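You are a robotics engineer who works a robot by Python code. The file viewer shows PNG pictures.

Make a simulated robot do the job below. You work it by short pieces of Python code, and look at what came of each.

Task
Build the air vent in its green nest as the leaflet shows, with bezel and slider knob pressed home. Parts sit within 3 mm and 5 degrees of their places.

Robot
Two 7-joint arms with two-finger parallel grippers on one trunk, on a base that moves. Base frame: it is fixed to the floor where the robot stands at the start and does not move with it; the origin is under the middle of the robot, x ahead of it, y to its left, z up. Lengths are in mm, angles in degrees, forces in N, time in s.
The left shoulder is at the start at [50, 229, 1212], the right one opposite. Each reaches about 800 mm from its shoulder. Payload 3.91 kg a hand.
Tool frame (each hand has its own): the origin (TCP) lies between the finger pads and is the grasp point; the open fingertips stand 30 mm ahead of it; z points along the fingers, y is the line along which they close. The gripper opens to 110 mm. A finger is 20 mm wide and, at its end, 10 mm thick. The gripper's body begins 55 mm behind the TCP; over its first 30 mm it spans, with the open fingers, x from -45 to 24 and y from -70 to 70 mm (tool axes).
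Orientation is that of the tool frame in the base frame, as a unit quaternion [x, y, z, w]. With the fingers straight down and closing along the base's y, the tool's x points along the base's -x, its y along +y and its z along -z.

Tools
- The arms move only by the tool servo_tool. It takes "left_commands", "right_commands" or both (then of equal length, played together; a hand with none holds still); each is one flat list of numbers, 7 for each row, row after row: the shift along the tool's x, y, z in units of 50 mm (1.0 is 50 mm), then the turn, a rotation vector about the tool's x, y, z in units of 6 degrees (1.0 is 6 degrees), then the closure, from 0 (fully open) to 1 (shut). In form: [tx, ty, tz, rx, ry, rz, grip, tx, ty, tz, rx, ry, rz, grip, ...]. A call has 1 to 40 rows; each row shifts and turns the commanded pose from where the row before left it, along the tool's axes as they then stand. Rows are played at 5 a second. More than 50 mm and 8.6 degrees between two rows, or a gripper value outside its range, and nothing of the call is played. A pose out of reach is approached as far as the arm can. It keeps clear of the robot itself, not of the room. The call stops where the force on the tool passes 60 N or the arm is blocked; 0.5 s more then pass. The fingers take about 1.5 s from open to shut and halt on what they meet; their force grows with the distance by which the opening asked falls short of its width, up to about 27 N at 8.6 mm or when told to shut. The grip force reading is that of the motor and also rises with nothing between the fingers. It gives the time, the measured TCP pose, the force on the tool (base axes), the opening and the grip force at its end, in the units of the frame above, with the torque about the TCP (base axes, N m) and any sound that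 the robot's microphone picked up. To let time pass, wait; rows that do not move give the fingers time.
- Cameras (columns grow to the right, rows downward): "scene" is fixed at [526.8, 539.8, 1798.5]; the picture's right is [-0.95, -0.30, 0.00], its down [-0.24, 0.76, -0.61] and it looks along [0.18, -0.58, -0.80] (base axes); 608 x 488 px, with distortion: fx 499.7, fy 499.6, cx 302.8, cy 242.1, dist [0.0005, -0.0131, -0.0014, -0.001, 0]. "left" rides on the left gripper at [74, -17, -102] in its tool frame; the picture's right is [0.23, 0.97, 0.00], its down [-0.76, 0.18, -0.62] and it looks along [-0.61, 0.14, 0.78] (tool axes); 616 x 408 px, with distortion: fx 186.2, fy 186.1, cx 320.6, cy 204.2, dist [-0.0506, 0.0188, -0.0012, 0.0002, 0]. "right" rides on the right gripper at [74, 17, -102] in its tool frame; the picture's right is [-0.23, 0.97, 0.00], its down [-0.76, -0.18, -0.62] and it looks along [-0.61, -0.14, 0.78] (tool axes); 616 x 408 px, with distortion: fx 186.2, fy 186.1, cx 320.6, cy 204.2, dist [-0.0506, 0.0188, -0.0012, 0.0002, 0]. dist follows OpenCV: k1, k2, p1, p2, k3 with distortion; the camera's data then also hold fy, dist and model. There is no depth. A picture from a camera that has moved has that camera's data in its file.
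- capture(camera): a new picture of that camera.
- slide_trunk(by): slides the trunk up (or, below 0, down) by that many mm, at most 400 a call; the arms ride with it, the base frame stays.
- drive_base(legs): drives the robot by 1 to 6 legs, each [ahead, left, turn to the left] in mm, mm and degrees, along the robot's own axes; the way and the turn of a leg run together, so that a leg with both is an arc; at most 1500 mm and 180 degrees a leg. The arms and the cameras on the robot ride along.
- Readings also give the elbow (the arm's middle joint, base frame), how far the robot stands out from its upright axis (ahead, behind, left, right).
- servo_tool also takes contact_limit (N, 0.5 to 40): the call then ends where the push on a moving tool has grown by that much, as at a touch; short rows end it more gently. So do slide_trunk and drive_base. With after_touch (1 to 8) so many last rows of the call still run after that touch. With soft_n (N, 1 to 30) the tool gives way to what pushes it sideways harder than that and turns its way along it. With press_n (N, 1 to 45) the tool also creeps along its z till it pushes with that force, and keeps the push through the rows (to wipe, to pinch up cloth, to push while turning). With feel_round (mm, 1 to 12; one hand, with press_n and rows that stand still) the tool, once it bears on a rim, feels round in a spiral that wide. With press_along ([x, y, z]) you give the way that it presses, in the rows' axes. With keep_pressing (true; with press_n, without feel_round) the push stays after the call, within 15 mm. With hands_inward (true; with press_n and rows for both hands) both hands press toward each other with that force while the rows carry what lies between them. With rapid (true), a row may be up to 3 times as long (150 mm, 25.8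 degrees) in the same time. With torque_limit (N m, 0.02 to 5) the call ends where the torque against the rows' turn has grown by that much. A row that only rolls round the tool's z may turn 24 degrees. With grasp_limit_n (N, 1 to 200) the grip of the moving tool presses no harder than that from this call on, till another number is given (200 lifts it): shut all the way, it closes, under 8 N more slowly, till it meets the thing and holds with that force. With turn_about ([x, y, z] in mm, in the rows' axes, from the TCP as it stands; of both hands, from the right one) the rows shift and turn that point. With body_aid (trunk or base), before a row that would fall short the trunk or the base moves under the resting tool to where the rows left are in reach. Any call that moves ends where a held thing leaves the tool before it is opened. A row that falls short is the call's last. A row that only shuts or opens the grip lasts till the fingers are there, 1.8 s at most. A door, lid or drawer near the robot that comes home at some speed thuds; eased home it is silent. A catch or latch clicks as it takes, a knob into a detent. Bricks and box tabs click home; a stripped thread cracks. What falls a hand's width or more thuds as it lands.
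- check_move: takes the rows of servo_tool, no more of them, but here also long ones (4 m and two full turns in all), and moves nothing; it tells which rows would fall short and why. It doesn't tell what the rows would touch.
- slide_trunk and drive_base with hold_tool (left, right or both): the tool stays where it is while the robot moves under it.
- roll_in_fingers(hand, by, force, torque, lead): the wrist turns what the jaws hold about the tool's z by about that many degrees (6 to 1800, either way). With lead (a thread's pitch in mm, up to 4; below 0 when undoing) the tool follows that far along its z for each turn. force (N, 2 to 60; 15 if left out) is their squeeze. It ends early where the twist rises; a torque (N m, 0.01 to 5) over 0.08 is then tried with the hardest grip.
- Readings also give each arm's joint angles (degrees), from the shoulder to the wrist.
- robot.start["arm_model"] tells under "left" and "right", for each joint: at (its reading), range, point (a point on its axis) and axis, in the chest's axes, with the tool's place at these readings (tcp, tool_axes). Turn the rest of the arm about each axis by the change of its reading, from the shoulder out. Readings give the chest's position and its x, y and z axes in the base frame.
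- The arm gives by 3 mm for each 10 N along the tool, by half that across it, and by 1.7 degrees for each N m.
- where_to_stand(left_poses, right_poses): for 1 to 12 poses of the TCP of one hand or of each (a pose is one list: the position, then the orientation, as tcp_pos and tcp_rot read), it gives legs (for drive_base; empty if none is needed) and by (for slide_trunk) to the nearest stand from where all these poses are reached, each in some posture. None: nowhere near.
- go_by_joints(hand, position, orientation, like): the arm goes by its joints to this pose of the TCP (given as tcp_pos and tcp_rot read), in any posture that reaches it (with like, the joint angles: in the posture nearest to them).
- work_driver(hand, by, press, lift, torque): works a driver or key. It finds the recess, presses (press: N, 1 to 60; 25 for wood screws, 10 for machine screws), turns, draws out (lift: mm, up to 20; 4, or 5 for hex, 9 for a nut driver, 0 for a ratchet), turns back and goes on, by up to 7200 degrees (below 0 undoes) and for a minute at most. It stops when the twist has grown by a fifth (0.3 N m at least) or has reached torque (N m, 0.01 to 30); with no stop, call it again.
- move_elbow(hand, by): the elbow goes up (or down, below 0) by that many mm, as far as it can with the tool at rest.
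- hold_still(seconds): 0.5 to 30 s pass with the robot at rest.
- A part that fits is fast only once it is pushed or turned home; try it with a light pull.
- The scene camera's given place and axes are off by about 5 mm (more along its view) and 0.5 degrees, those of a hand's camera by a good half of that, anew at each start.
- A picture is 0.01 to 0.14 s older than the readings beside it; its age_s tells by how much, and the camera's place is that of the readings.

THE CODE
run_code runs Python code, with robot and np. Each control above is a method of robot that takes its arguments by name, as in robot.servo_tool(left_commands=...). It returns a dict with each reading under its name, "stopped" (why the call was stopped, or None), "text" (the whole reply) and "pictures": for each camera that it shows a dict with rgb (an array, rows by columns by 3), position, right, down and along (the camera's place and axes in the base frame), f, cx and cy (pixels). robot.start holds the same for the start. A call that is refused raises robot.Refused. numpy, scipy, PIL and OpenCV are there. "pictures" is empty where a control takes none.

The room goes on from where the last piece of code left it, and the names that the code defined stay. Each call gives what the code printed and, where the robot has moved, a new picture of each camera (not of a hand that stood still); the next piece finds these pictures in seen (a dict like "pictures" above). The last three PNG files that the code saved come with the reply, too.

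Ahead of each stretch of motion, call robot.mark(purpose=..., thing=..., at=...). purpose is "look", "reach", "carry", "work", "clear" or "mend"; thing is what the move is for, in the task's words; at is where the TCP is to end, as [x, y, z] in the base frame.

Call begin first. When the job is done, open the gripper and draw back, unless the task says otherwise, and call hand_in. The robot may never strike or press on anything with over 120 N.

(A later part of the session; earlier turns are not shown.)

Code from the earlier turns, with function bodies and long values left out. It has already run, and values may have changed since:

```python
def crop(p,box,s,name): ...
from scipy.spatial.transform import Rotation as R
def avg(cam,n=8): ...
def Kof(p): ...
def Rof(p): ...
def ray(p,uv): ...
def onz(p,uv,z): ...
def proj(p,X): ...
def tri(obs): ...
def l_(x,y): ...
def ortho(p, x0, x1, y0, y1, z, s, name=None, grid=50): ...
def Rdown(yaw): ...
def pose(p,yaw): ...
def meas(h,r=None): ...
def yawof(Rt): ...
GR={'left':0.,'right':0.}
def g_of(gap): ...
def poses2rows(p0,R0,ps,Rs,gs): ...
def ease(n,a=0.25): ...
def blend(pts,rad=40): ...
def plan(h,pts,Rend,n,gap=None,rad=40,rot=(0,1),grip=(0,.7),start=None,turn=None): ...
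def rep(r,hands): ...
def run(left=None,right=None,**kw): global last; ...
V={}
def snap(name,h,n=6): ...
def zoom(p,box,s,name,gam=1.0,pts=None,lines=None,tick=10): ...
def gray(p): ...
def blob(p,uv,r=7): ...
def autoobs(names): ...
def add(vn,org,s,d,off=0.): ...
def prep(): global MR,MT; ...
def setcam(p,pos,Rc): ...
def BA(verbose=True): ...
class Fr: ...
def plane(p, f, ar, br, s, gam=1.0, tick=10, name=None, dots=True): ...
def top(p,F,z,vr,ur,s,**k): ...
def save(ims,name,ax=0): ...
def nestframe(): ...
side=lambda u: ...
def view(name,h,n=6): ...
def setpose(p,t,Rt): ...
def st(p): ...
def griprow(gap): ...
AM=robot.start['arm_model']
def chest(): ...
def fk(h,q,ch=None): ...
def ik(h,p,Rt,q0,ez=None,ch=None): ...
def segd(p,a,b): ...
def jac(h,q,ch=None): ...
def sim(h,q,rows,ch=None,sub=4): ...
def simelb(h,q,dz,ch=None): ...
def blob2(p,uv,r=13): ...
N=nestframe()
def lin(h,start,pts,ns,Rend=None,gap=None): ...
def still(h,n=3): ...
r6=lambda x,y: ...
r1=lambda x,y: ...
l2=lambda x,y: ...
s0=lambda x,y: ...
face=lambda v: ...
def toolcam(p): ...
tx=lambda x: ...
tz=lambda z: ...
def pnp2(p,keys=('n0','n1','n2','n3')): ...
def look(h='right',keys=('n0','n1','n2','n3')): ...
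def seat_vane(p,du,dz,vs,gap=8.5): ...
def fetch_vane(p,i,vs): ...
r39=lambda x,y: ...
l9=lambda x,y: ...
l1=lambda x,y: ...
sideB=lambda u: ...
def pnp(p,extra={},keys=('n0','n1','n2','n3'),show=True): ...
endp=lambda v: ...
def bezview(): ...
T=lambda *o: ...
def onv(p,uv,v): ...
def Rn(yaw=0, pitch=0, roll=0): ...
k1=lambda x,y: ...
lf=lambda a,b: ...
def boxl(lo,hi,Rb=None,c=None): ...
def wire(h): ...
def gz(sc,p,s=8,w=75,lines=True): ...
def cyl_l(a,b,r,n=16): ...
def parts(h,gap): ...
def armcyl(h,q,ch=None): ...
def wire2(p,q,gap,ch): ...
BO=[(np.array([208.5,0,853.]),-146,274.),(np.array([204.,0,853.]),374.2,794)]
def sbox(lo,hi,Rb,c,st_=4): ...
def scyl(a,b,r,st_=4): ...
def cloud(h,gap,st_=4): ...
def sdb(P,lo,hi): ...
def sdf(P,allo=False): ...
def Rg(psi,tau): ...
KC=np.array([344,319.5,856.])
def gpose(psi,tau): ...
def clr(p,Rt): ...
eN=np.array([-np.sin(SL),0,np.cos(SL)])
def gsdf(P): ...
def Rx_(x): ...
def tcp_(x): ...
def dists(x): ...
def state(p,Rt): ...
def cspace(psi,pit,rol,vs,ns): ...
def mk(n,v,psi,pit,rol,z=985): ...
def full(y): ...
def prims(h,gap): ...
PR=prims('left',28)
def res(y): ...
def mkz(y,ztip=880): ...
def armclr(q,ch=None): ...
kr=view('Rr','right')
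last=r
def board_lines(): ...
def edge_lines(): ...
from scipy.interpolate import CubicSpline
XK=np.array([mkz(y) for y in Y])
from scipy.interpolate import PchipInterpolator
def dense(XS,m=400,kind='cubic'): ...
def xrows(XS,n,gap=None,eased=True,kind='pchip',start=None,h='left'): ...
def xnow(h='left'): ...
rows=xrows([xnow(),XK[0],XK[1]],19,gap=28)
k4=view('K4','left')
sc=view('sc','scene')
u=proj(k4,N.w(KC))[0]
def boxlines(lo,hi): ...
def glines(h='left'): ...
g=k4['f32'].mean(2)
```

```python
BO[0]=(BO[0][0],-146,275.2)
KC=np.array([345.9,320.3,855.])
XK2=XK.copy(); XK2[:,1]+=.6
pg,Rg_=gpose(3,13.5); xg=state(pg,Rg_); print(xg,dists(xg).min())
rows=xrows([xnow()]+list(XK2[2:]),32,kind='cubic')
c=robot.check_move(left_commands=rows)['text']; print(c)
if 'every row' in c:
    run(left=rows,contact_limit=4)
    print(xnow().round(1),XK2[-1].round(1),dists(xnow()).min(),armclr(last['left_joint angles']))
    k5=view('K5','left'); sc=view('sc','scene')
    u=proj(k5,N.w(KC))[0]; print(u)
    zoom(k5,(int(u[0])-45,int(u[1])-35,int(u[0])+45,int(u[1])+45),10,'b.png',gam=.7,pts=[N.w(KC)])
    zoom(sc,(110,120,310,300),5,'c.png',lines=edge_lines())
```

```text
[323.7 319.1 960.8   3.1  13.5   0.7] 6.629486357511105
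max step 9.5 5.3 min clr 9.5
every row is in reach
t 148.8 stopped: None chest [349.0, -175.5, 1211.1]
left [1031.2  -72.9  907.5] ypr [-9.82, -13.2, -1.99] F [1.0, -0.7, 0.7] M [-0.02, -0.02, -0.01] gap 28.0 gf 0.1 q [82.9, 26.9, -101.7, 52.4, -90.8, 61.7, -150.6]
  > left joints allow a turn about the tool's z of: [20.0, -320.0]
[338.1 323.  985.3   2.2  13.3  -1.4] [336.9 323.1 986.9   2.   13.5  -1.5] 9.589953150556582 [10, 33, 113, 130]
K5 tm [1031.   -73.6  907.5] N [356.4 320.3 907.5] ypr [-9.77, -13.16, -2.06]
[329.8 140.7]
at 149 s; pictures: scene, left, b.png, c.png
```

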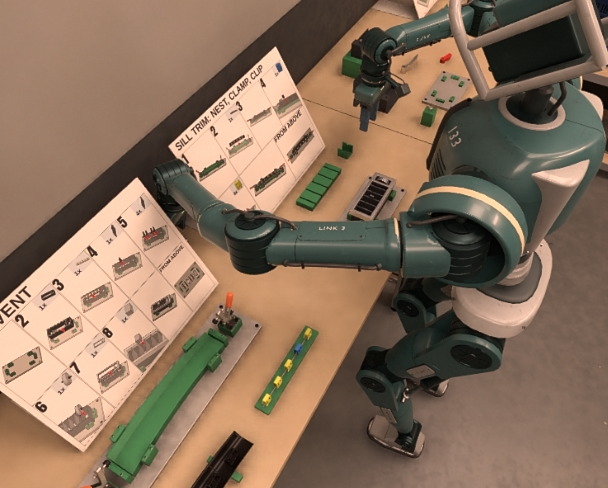

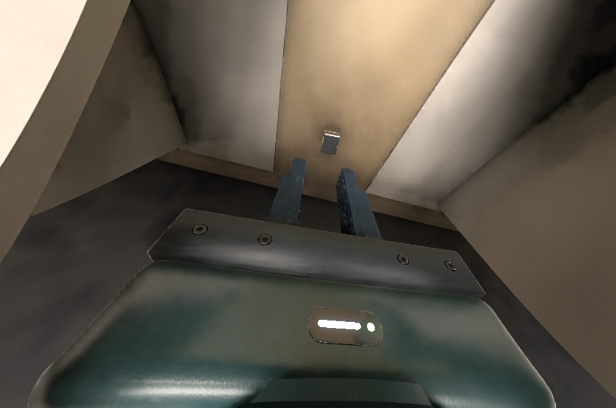

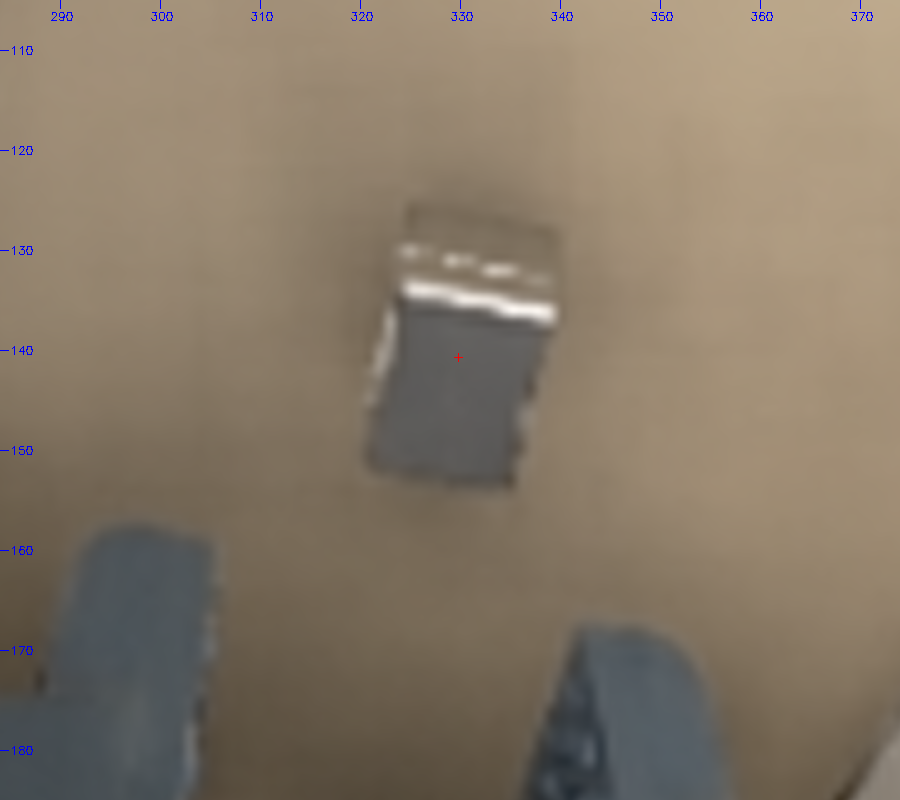

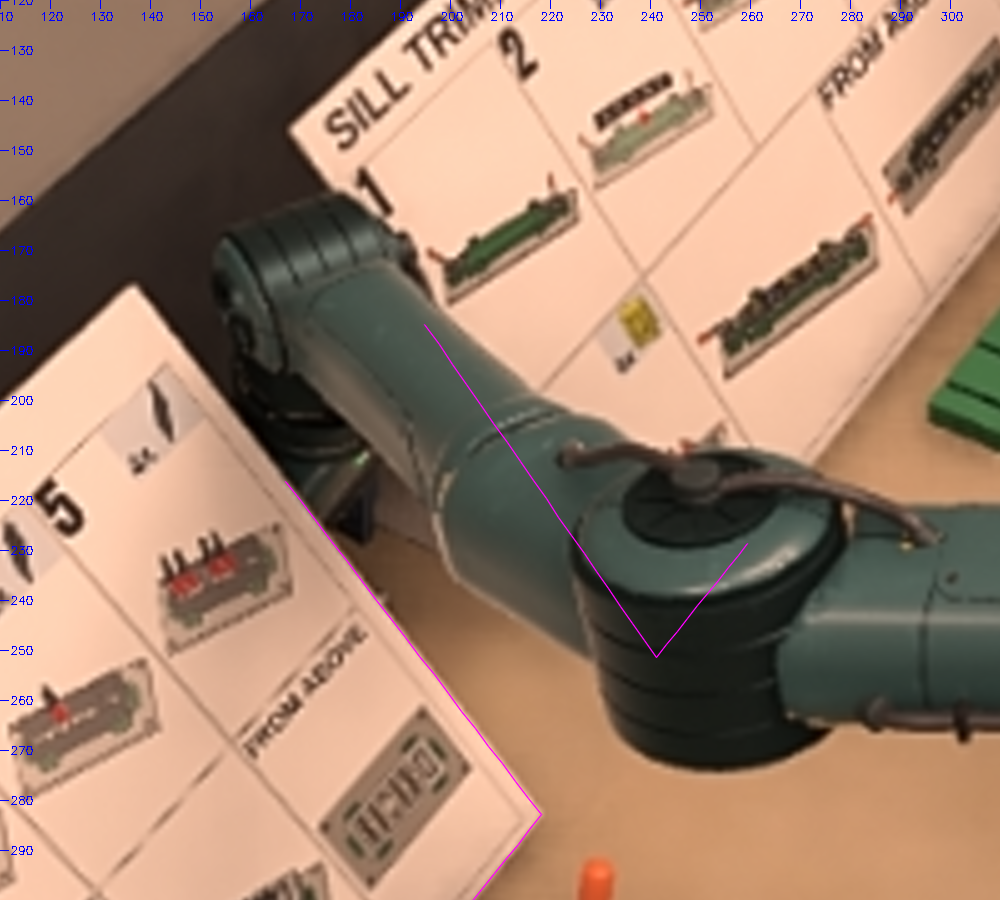

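```python
for z in (860,861,862):
    P=np.array([N.l(onz(k5,u,z))[0] for u in [(324,134),(339.3,136.4),(335.3,153.8),(320.4,151.7)]]); print(z,P.round(1).tolist(),P.mean(0), np.degrees(np.arctan2(*( (P[2]+P[3]-P[0]-P[1])[[1,0]]))))
print([N.l(onz(k5,u,849)).round(1) for u in [(324.8,125.2),(339.8,127.7)]])
for a,b in zip([(324,134),(339.3,136.4),(335.3,153.8),(320.4,151.7),(324.8,125.2),(339.8,127.7)],[(270.3,143.3),(272.5,154.7),(261.8,153),(259.3,141.7),(278.5,140.5),(280.5,152)]):
    try:
        t=tri([(k5,a),(k4,b)]); print(t)
    except Exception as e: print(e); break
top(k5,N,861,(295,345),(320,370),14,name='a.png',gam=.7,tick=5)
for psi in (2,4,6):
  for tau in (10,11.5,13):
    for du in (0,1.5,3):
        Rt=Rg(psi,tau); tip=np.array([KC[0]+du,KC[1],851.3+10*np.sin(np.radians(tau))]); p=tip-Rt.apply([0,0,30]); d=dists(state(p,Rt))
        q,e=ik('left',N.w(p),N.R*Rt,np.array(last['left_joint angles']))
        print(psi,tau,du,d.min().round(1),d.argmin(),armclr(q))
```

```text
860 [[338.7, 313.6, 860.0], [337.0, 325.5, 860.0], [353.3, 327.6, 860.0], [355.2, 315.1, 860.0]] [346.1 320.5 860. ] 6.23991233078813
861 [[338.1, 313.6, 861.0], [336.5, 325.4, 861.0], [352.6, 327.4, 861.0], [354.5, 315.0, 861.0]] [345.4 320.3 861. ] 6.239912330788088
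862 [[337.5, 313.5, 862.0], [335.9, 325.2, 862.0], [351.9, 327.3, 862.0], [353.8, 314.9, 862.0]] [344.8 320.2 862. ] 6.239912330788254
[array([[337.4, 313.1, 849. ]]), array([[335.8, 325.3, 849. ]])]
(array([1011.7,  -76.4,  861.2]), [array([-0.2,  0.1]), array([0.1, 0.1])])
(array([1012.3,  -64.6,  861.7]), [array([-0.2,  0.1]), array([0.1, 0.1])])
(array([1028.6,  -66.1,  861.6]), [array([-0.3,  0.2]), array([0.2, 0.2])])
(array([1027.9,  -78.4,  861.3]), [array([-0.1,  0.1]), array([0.1, 0.1])])
(array([1010.4,  -76.6,  850.1]), [array([-0.1,  0.1]), array([0.1, 0.1])])
(array([1011.1,  -64.4,  850.5]), [array([-0.,  0.]), array([0., 0.])])
2 10 0 4.1 35 [2, 29, 108, 117]
2 10 1.5 3.6 35 [1, 28, 107, 117]
2 10 3 3.1 35 [0, 27, 106, 117]
2 11.5 0 6.0 35 [7, 32, 111, 118]
2 11.5 1.5 5.3 35 [5, 31, 110, 117]
2 11.5 3 4.7 35 [4, 30, 109, 117]
2 13 0 8.1 35 [11, 35, 114, 118]
2 13 1.5 7.4 35 [10, 34, 113, 118]
2 13 3 6.7 35 [8, 33, 112, 117]
4 10 0 2.9 35 [2, 29, 108, 117]
4 10 1.5 2.3 35 [1, 29, 107, 117]
4 10 3 1.8 35 [0, 28, 106, 117]
4 11.5 0 4.6 35 [6, 33, 111, 118]
4 11.5 1.5 4.0 35 [5, 32, 110, 118]
4 11.5 3 3.3 35 [3, 31, 109, 117]
4 13 0 6.6 35 [11, 36, 114, 118]
4 13 1.5 5.9 35 [9, 35, 113, 118]
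4 13 3 5.2 35 [8, 34, 112, 118]
6 10 0 1.6 35 [1, 30, 107, 118]
6 10 1.5 1.1 35 [0, 29, 106, 118]
6 10 3 0.5 35 [-1, 28, 106, 117]
6 11.5 0 3.2 35 [6, 33, 110, 118]
6 11.5 1.5 2.6 35 [4, 32, 109, 118]
6 11.5 3 1.9 35 [3, 32, 109, 118]
6 13 0 5.2 35 [10, 37, 113, 119]
6 13 1.5 4.4 35 [8, 36, 112, 118]
6 13 3 3.7 35 [7, 35, 112, 118]
at 149 s; pictures: a.png
```

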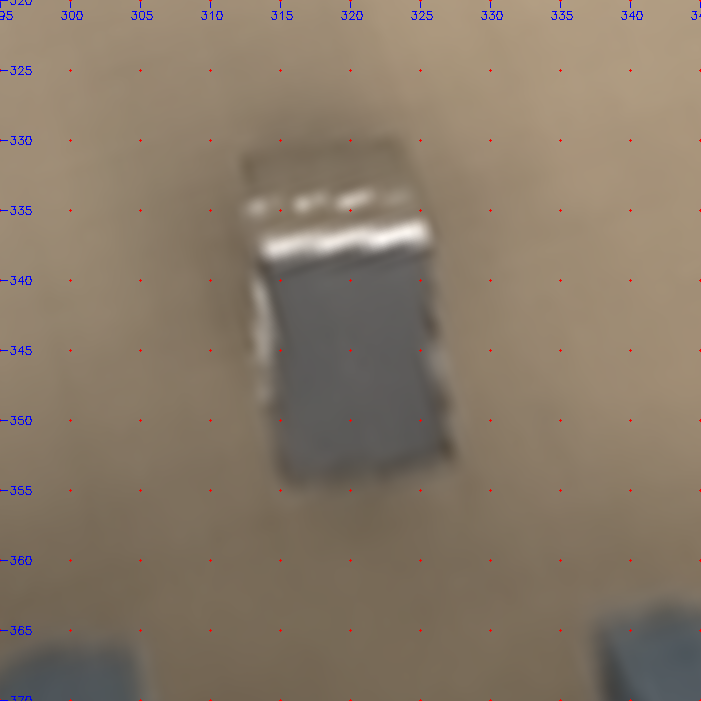

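```python
KC=np.array([345.0,320.2,855.5])
Rt=Rg(3,13); tip=np.array([KC[0]+1.3,KC[1]+.2,851.6+10*np.sin(np.radians(13))]); pg=tip-Rt.apply([0,0,30]); xg=state(pg,Rt)
robot.mark(purpose='reach',thing='slider knob',at=[float(x) for x in N.w(pg)])
rows=xrows([xnow(),xg],8)
run(left=rows,contact_limit=4)
print(xnow().round(1),xg.round(1))
k6=view('K6','left')
print('tip',N.l(k6['t']+k6['R'].apply([0,0,30])),'corner',N.l(k6['t']+k6['R'].apply([10,0,30])))
def kbox(c,Rk,z0=-6,z1=6): return [c+Rk.apply(l) for l in boxlines((-8,-6,z0),(8,6,z1))]
zoom(k6,(275,135,375,225),10,'b.png',gam=.7,lines=kbox(N.w(KC),N.R*R.from_euler('z',6.2,degrees=True)),pts=[k6['t']+k6['R'].apply(a) for a in ([0,0,30],[10,0,30],[-10,0,30],[10,14,30],[10,-14,30],[-10,14,30],[-10,-14,30])])
```

```text
max step 4.5 0.3 min clr 7.3
t 150.7 stopped: None chest [350.3, -175.4, 1213.0]
left [1015.   -70.6  880.7] ypr [-9.71, -13.36, 0.1] F [0.1, -0.5, 0.2] M [-0.01, 0.01, 0.0] gap 28.0 gf 0.0 q [82.1, 27.9, -105.8, 57.1, -93.5, 58.7, -145.0]
  > left joints allow a turn about the tool's z of: [20.0, -320.0]
[321.7 318.8 958.5   2.8  13.3   0.7] [321.6 319.1 961.    3.1  13.    0.7]
K6 tm [1014.4  -71.5  881.8] N [339.7 318.8 881.8] ypr [-9.77, -13.3, 0.11]
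tip [346.6 319.2 852.6] corner [336.9 318.8 850.3]
at 151 s; pictures: scene, left, b.png
```

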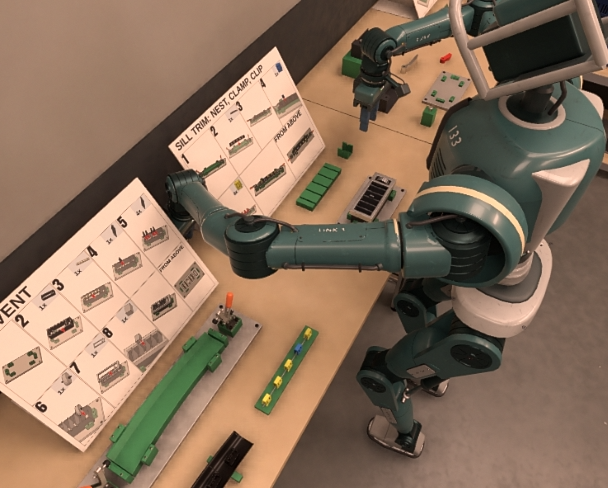

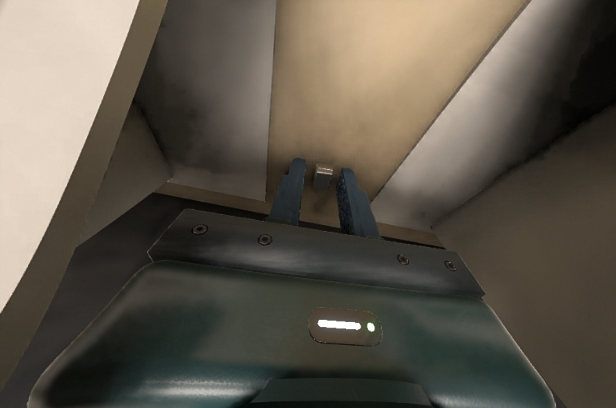

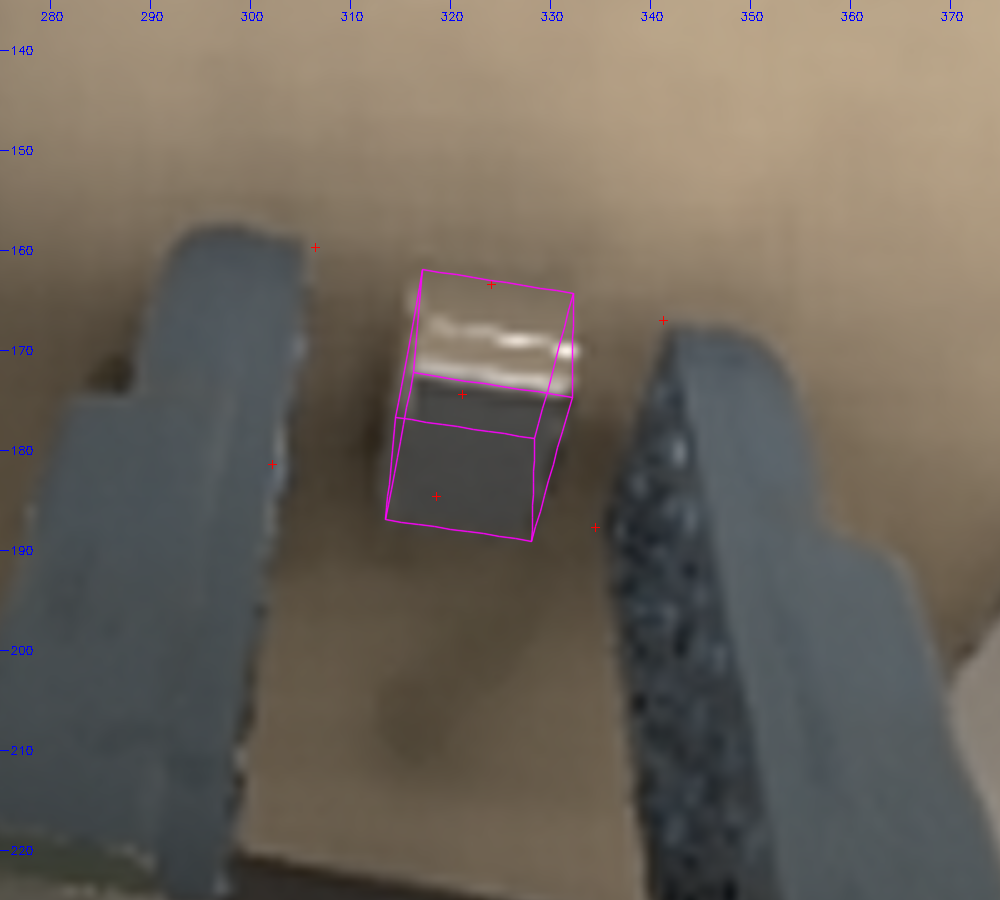

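```python
p0,R0=meas('left')
rows=poses2rows(p0,R0,[p0+N.R.apply([0,1.0,1.6])],[R0],[g_of(24)])+[0.]*6+[1.]+[0.]*6+[1.]
run(left=rows,grasp_limit_n=200)
k7=view('K7','left')
print('tip',N.l(k7['t']+k7['R'].apply([0,0,30])),'corner',N.l(k7['t']+k7['R'].apply([10,0,30])))
zoom(k7,(275,135,375,225),10,'b.png',gam=.7,lines=kbox(N.w(KC),N.R*R.from_euler('z',3,degrees=True)))
zoom(k7,(275,135,375,225),10,'a.png',gam=.7)
```

```text
t 151.6 stopped: None chest [350.3, -175.5, 1213.0]
left [1014.5  -70.5  884. ] ypr [-9.71, -13.36, 0.1] F [0.3, 0.0, 0.4] M [0.01, -0.03, -0.01] gap 12.2 gf 27.5 q [82.3, 28.2, -105.7, 57.2, -93.4, 59.0, -145.2]
  > left_mean force: [0.31, -0.46, 0.25]
  > right_mean force: [-0.3, -0.09, -0.16]
  > left joints allow a turn about the tool's z of: [20.0, -320.0]
K7 tm [1014.9  -70.5  884.5] N [340.  319.8 884.5] ypr [-9.68, -13.32, 0.04]
tip [346.9 320.2 855.3] corner [337.2 319.7 853. ]
at 152 s; pictures: scene, left, b.png, a.png
```

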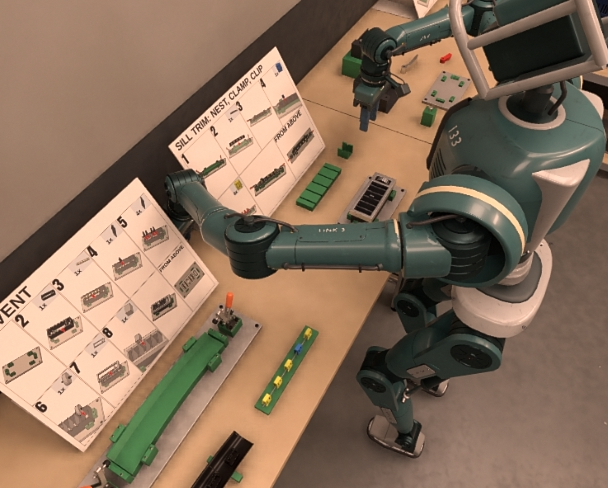

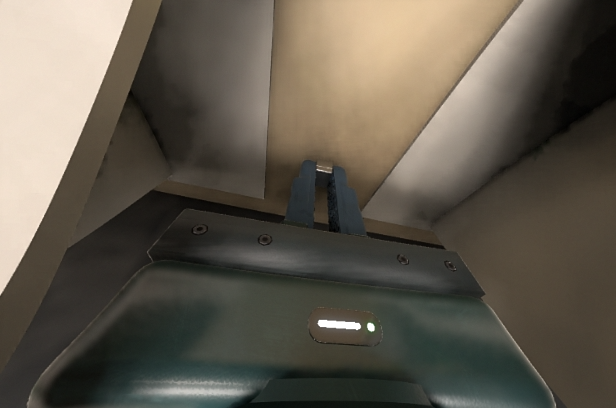

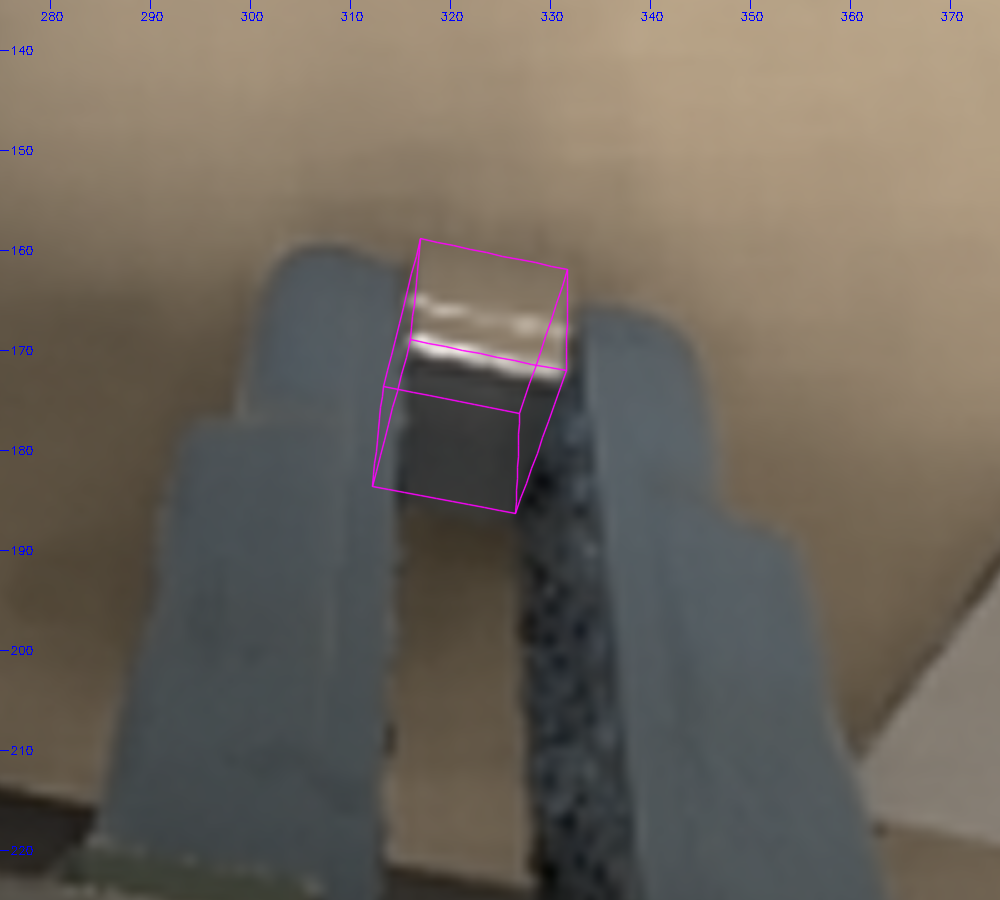

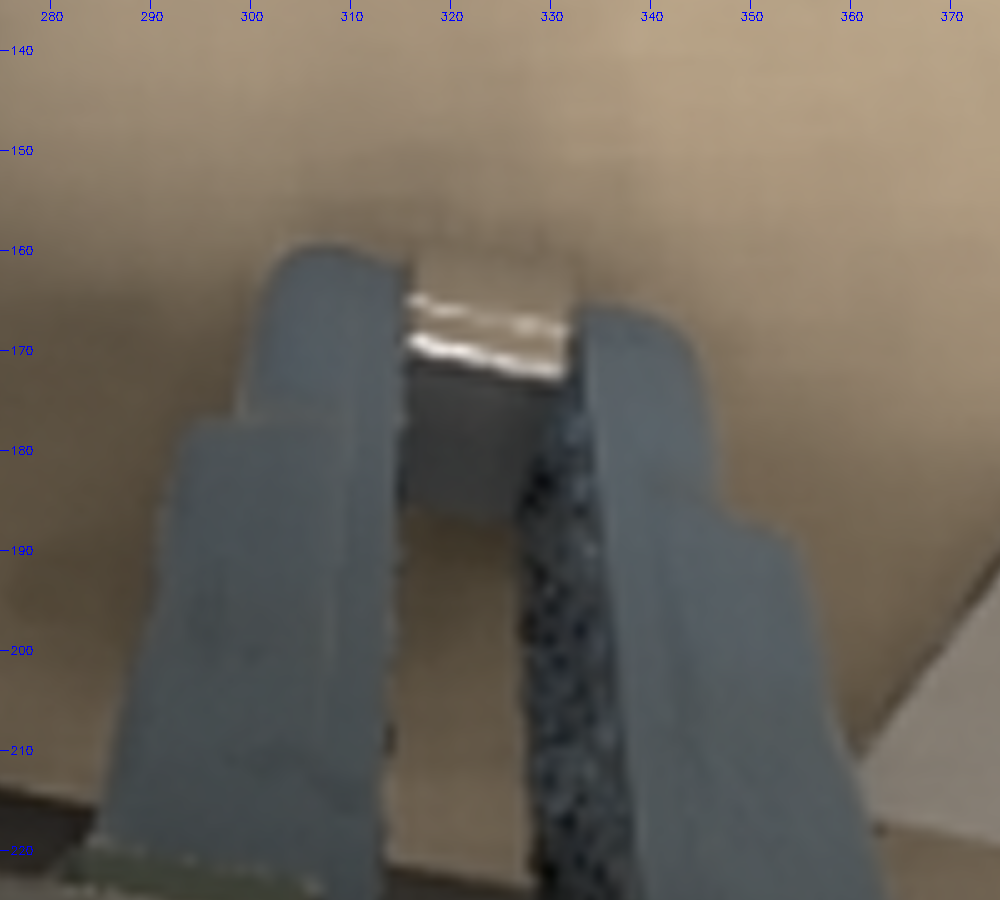

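```python
KT=k7['R'].inv().apply(N.w(KC)-k7['t']); print('knob in tool',KT)
yk=np.degrees(np.arctan2(*(N.R.inv()*k7['R']).apply([0,1,0])[[1,0]]))-90
RKT=k7['R'].inv()*N.R*R.from_euler('z',yk,degrees=True); print(yk,RKT.as_matrix().round(3).tolist())
robot.mark(purpose='carry',thing='slider knob',at=[float(x) for x in N.w([-5,14,940])])
rows=xrows([xnow()]+list(XK2[::-1][:10]),38,kind='cubic')
c=robot.check_move(left_commands=rows)['text']; print(c)
f,L=dense([xnow()]+list(XK2[::-1][:10])); cl=[dists(x).min().round(1) for x in f(np.linspace(0,L,30))]; print(np.array(cl))
if 'every row' in c and min(cl)>6:
    run(left=rows,contact_limit=4)
    print(xnow().round(1),XK2[1].round(1))
    k8=view('K8','left')
    save([zoom(k,(290,145,360,200),10,None,gam=.7) for k in (k7,k8)],'a.png',1)
```

```text
knob in tool [ 1.8  0.1 29.4]
2.7598423932609535 [[-0.973, 0.0, -0.23], [-0.0, 1.0, 0.001], [0.23, 0.001, -0.973]]
max step 8.9 5.3 min clr 7.7
every row is in reach
[ 7.7  8.8  8.6  9.4 10.9 11.6 12.  11.6 11.7 11.5 11.  10.8 10.8 11.1 11.5 11.6 11.7 11.7 11.8 11.4 11.1 12.3 12.9 13.4 13.1 12.8 13.2 13.2 15.4 20.6]
t 160.7 stopped: None chest [350.3, -175.5, 1212.5]
left [924.8 -50.3 905.8] ypr [67.53, -3.59, -31.51] F [-0.4, -0.5, -0.1] M [0.01, 0.0, 0.0] gap 12.2 gf 27.0 q [81.7, 51.6, -105.9, 102.0, -130.5, 51.0, -33.1]
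  > left joints allow a turn about the tool's z of: [160.0, -260.0]
[205.8 323.3 973.9  78.2  31.6  -2.6] [207.1 323.1 973.4  78.3  31.8  -2.5]
K8 tm [925.  -50.5 905.6] N [247.9 320.  905.6] ypr [67.53, -3.55, -31.58]
at 161 s; pictures: scene, left, a.png
```

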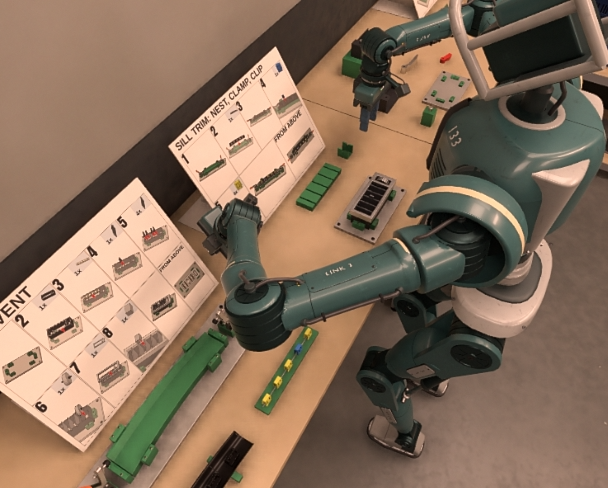

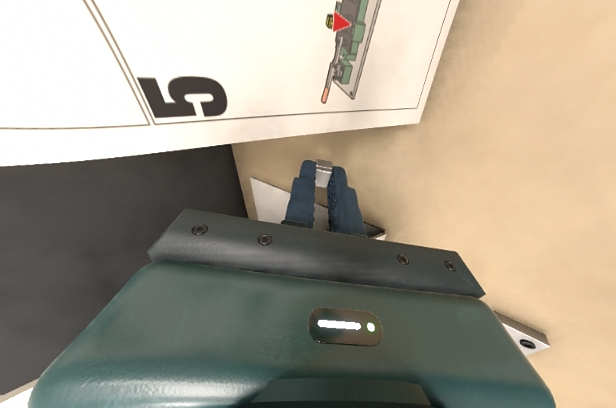

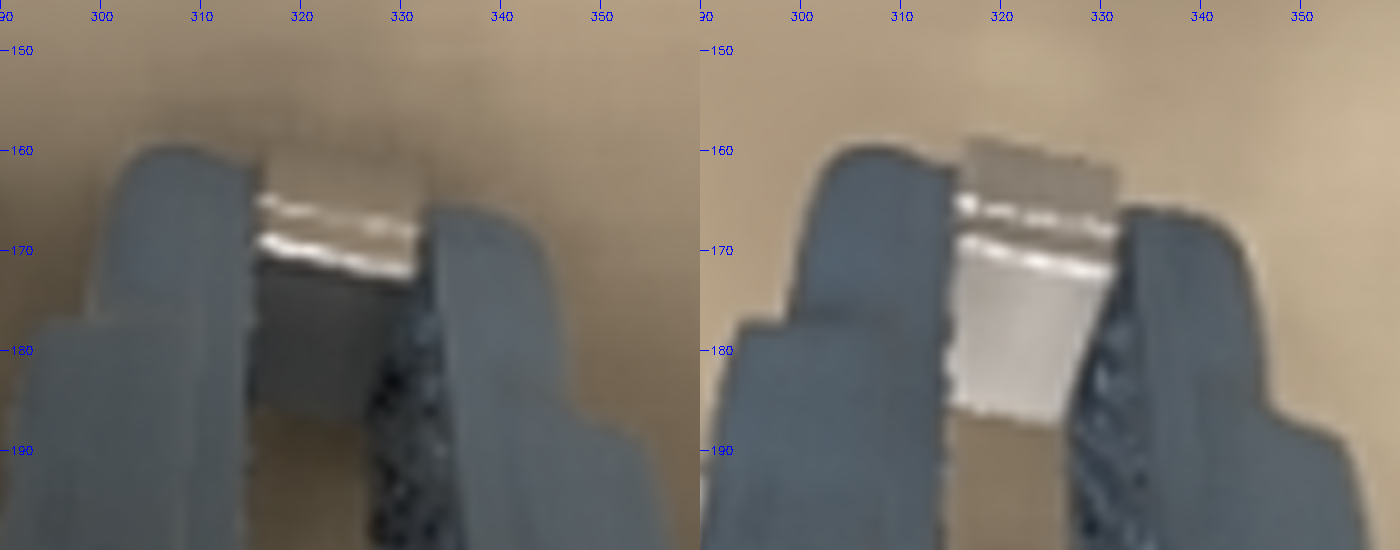

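```python
Rk=N.R*RKT.inv()
def ktcp(c,Rt=None): return N.w(c)-(Rt or Rk).apply(KT)
ph=ktcp([0,15,935.5]); print(N.l(ph))
robot.mark(purpose='carry',thing='slider knob',at=[float(x) for x in ktcp([0,14.5,911])])
rows=plan('left',[N.w([165,322,935]),N.w([20,60,985]),ph],Rk,26,rad=60,rot=(.1,.9))
def replay(h,rows):
    p,Rt=meas(h); out=[]
    for r_ in np.array(rows).reshape(-1,7):
        p=p+Rt.apply(r_[:3]*50); Rt=Rt*R.from_rotvec(r_[3:6]*6,degrees=True); out.append((p,Rt))
    return out
q=np.array(last['left_joint angles']); ok=True
for p,Rt in replay('left',rows):
    q,e=ik('left',p,Rt,q); d=dists(state(N.l(p),N.R.inv()*Rt)).min(); ok&=d>15
    print(N.l(p+Rt.apply(KT)).round(),d.round(),q.round(),round(e,1))
c=robot.check_move(left_commands=rows)['text']; print(c, AM['left']['range'])
if ok and 'every row' in c:
    run(left=rows)
    L1=look('left')
    top(L1,N,914.5,(-30,60),(-45,35),10,name='a.png',gam=.5,tick=5)
    zoom(L1,(270,110,380,200),10,'b.png',gam=.5)
```

```text
[ -5.   14.9 964.5]
[258. 317. 882.] 25.0 [  82.   53. -106.  104. -131.   52.  -32.] 0.0
[251. 318. 885.] 29.0 [  82.   54. -106.  105. -132.   52.  -32.] 0.0
[241. 318. 888.] 28.0 [  82.   55. -106.  108. -133.   53.  -31.] 0.0
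[227. 318. 893.] 31.0 [  82.   57. -106.  112. -134.   55.  -29.] 0.0
[211. 317. 899.] 30.0 [  83.   59. -107.  115. -134.   56.  -31.] 0.0
[192. 311. 905.] 36.0 [  85.   60. -107.  119. -133.   57.  -34.] 0.0
[175. 300. 910.] 47.0 [  86.   60. -108.  123. -132.   59.  -37.] 0.0
[161. 285. 914.] 56.0 [  87.   59. -108.  125. -132.   62.  -39.] 0.0
[150. 268. 918.] 67.0 [  88.   57. -109.  127. -131.   64.  -41.] 0.0
[139. 251. 921.] 78.0 [  89.   54. -109.  128. -129.   66.  -42.] 0.0
[129. 233. 924.] 88.0 [  89.   51. -109.  129. -128.   68.  -44.] 0.0
[118. 216. 927.] 99.0 [  90.   47. -109.  130. -126.   70.  -45.] 0.0
[108. 198. 930.] 110.0 [  91.   44. -109.  131. -124.   72.  -47.] 0.0
[ 98. 181. 933.] 121.0 [  92.   40. -108.  131. -122.   74.  -48.] 0.0
[ 87. 164. 937.] 132.0 [  92.   36. -108.  131. -120.   75.  -50.] 0.0
[ 77. 146. 940.] 143.0 [  93.   31. -107.  130. -118.   76.  -51.] 0.0
[ 67. 129. 943.] 154.0 [  94.   27. -107.  130. -115.   78.  -53.] 0.0
[ 56. 112. 946.] 165.0 [  94.   23. -106.  128. -113.   79.  -55.] 0.0
[ 46.  95. 949.] 177.0 [  95.   18. -105.  127. -110.   80.  -57.] 0.0
[ 36.  77. 951.] 187.0 [  95.   14. -104.  125. -108.   81.  -60.] 0.0
[ 25.  60. 951.] 197.0 [  95.   10. -104.  123. -106.   82.  -62.] 0.0
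[ 17.  46. 948.] 204.0 [  95.    6. -103.  121. -105.   82.  -63.] 0.0
[ 10.  34. 944.] 208.0 [  94.    3. -103.  120. -105.   83.  -62.] 0.0
[  6.  25. 940.] 211.0 [  93.    1. -104.  119. -106.   83.  -61.] 0.0
[  2.  19. 937.] 212.0 [  93.   -0. -104.  118. -106.   83.  -60.] 0.0
[ -0.  15. 936.] 214.0 [  93.   -1. -104.  117. -106.   83.  -60.] 0.0
every row is in reach [[-66.0, 170.0], [-23.0, 147.0], [-147.0, 147.0], [2.0, 144.0], [-164.0, 164.0], [-115.0, 115.0], [-172.0, 172.0]]
t 166.2 stopped: None chest [350.2, -175.6, 1212.7]
left [ 615.7 -296.7  964. ] ypr [-12.24, -13.42, -0.18] F [-0.6, 0.0, 0.1] M [0.0, -0.01, 0.0] gap 12.2 gf 27.2 q [93.1, -1.4, -104.6, 116.6, -105.9, 81.9, -59.9]
  > left joints allow a turn about the tool's z of: [110.0, -250.0]
L65 tm [ 614.9 -296.5  964. ] N [ -2.  13. 964.] ypr [-12.2, -13.39, -0.15]
pnp ['n0', 'n2'] d [-0.88, -0.76, -0.28, -0.01, 0.01, -0.01] res [-0.01, -0.04, -0.04, -0.01] N [-2.68, 12.12, 963.73]
at 166 s; pictures: scene, left, a.png, b.png
```

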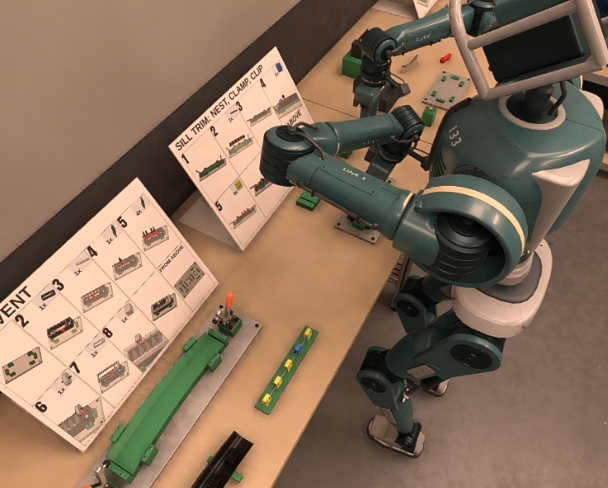

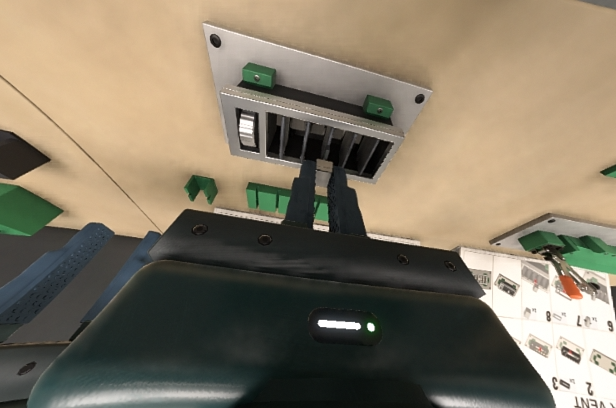

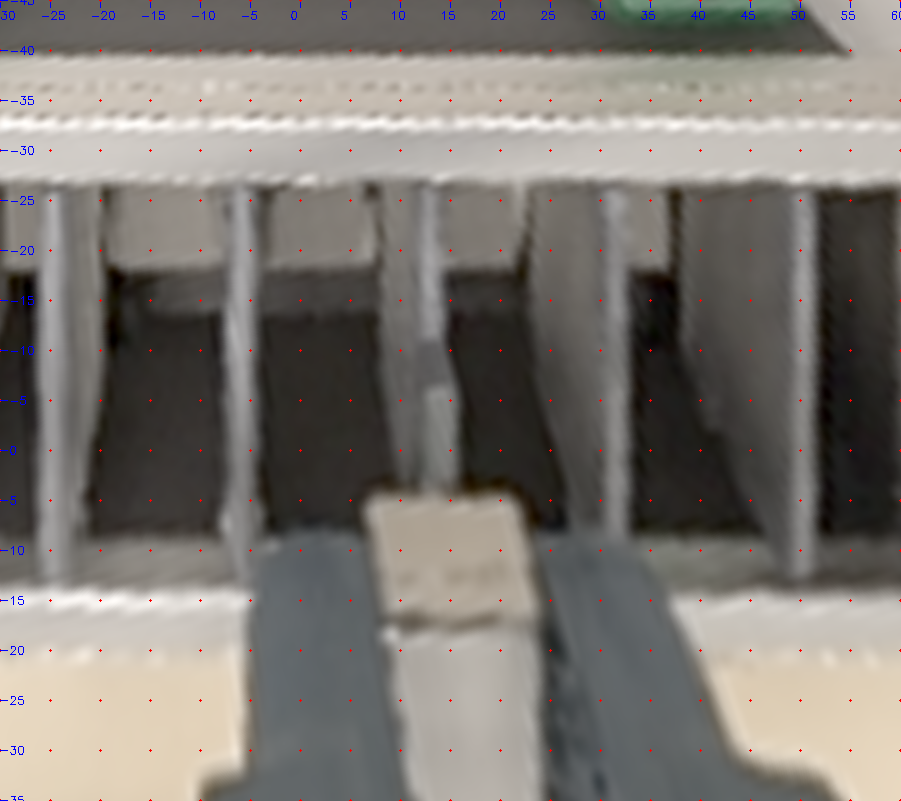

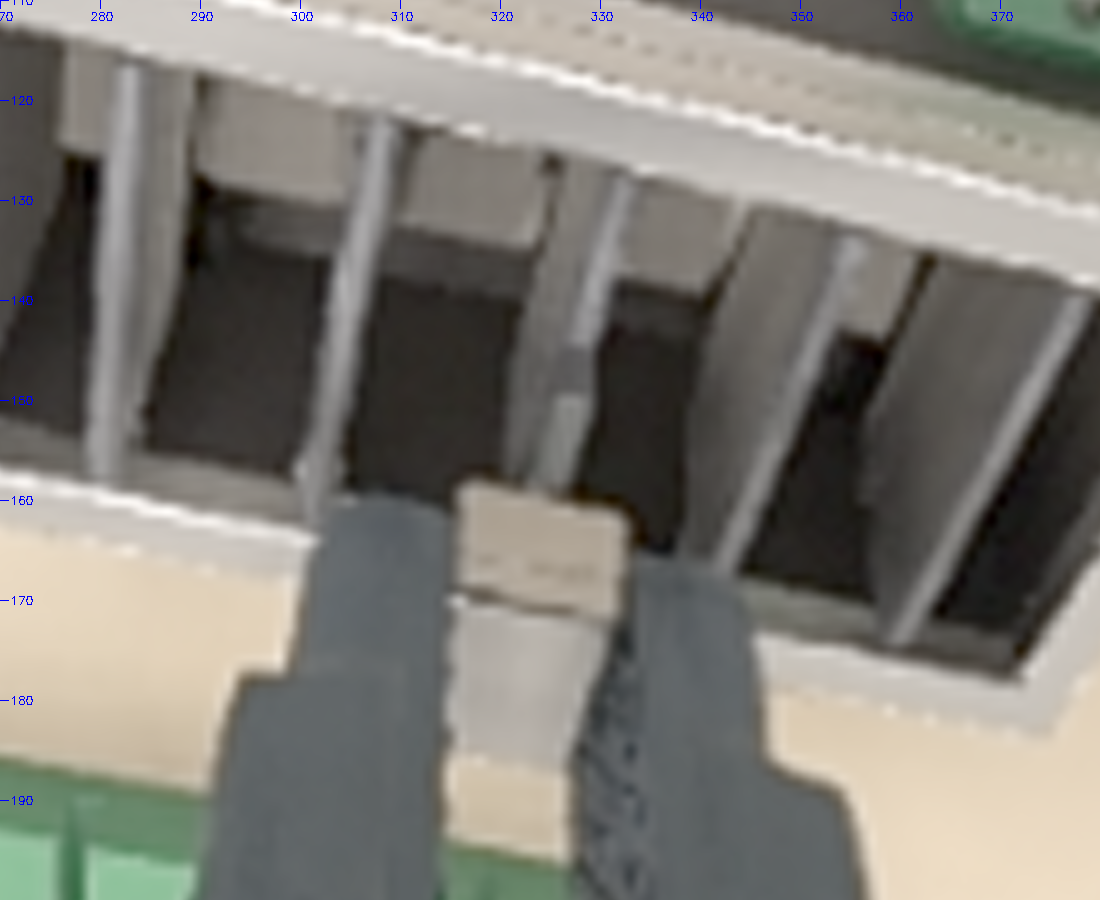

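```python
print('knob',N.l(L1['t']+L1['R'].apply(KT)), (N.R.inv()*L1['R']*RKT).as_euler('xyz',degrees=True))
a=top(L1,N,905.3,(-80,85),(-45,45),7,gam=.5,tick=10,name='a.png')
try: pnp2(kr,('n0','n1'))
except Exception as e: print(e)
b=plane(kr,lambda a,b:N.w(np.c_[a,np.full(a.size,12.7),-b]),(-30,30),(-925,-890),16,gam=.5,tick=5,name='b.png')
zoom(L1,(305,135,345,195),16,'c.png',gam=.5,lines=kbox(L1['t']+L1['R'].apply(KT),L1['R']*RKT)+[N.w(l) for l in boxlines((-5,12.7,905),(5,15.7,914))])
print([k for k in V][-25:])
```

```text
knob [  2.3  12.1 934.7] [-0.2 -0.1  0.2]
pnp ['n0', 'n1'] d [-0.36, -0.26, 0.25, -0.0, -0.0, 0.01] res [-0.09, -0.09, 0.07, 0.13] N [27.46, -236.0, 998.68]
['L50', 'R51', 'L52', 'R53', 'L54', 'R55', 'L56', 'R57', 'L58', 'R59', 'L60', 'R61', 'L62', 'R63', 'L64', 'K1', 'K2', 'Rr', 'K3', 'K4', 'K5', 'K6', 'K7', 'K8', 'L65']
at 166 s; pictures: a.png, b.png, c.png
```

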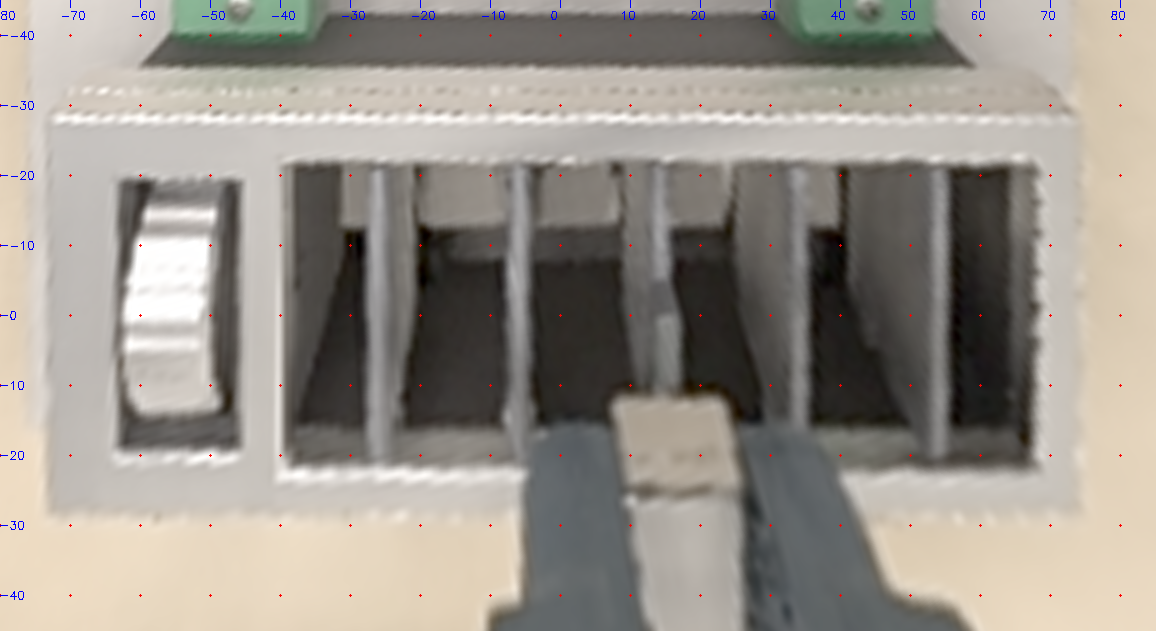

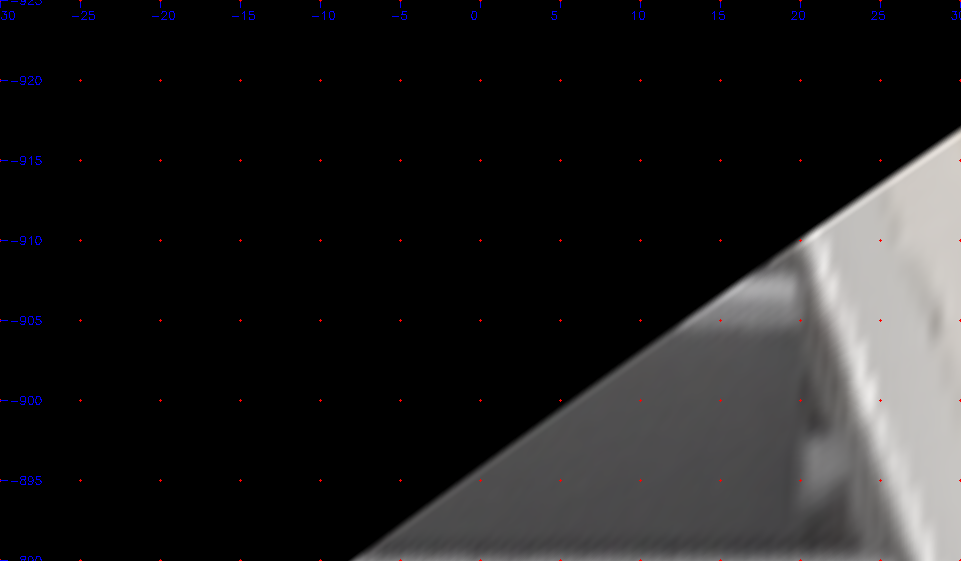

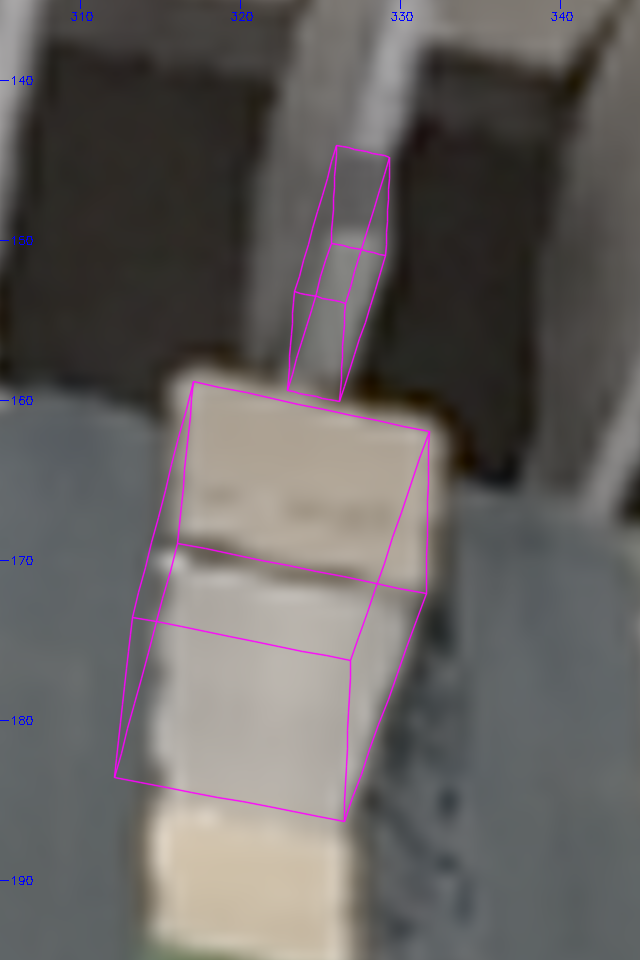

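```python
def kpos(L): return N.l(L['t']+L['R'].apply(KT))
TAB=np.array([0.1,14.45])
d=np.r_[TAB,922.5]-kpos(L1); print(d)
p0,R0=meas('left')
rows=lin('left',(p0,R0),[p0+N.R.apply([d[0],d[1],d[2]*.6]),p0+N.R.apply(d)],[2,2])
run(left=rows,contact_limit=4)
L2=look('left',('n0','n2'))
print('knob',kpos(L2).round(2).tolist(),(N.R.inv()*L2['R']*RKT).as_euler('xyz',degrees=True))
save([zoom(L2,(300,135,350,195),14,None,gam=.6,lines=l) for l in (None,kbox(L2['t']+L2['R'].apply(KT),L2['R']*RKT)+[N.w(l) for l in boxlines((-5,12.95,905),(5,15.95,913))])],'c.png',1)
```

```text
[ -2.2   2.3 -12.2]
t 167.3 stopped: None chest [350.3, -175.5, 1212.7]
left [ 612.2 -292.6  950.1] ypr [-12.24, -13.42, -0.18] F [0.4, -0.2, 0.2] M [0.01, 0.0, -0.02] gap 12.2 gf 26.6 q [92.0, -1.2, -106.3, 117.0, -107.8, 81.1, -59.0]
  > left joints allow a turn about the tool's z of: [110.0, -250.0]
L66 tm [ 613.1 -292.9  950.8] N [ -4.5  16.2 950.8] ypr [-12.23, -13.44, -0.23]
pnp ['n0', 'n2'] d [-0.21, -0.33, 0.7, -0.01, 0.01, 0.02] res [-0.07, 0.06, 0.05, -0.04] N [-4.62, 15.86, 951.47]
knob [0.42, 15.85, 922.47] [-0.3 -0.1  0.2]
at 167 s; pictures: scene, left, c.png
```

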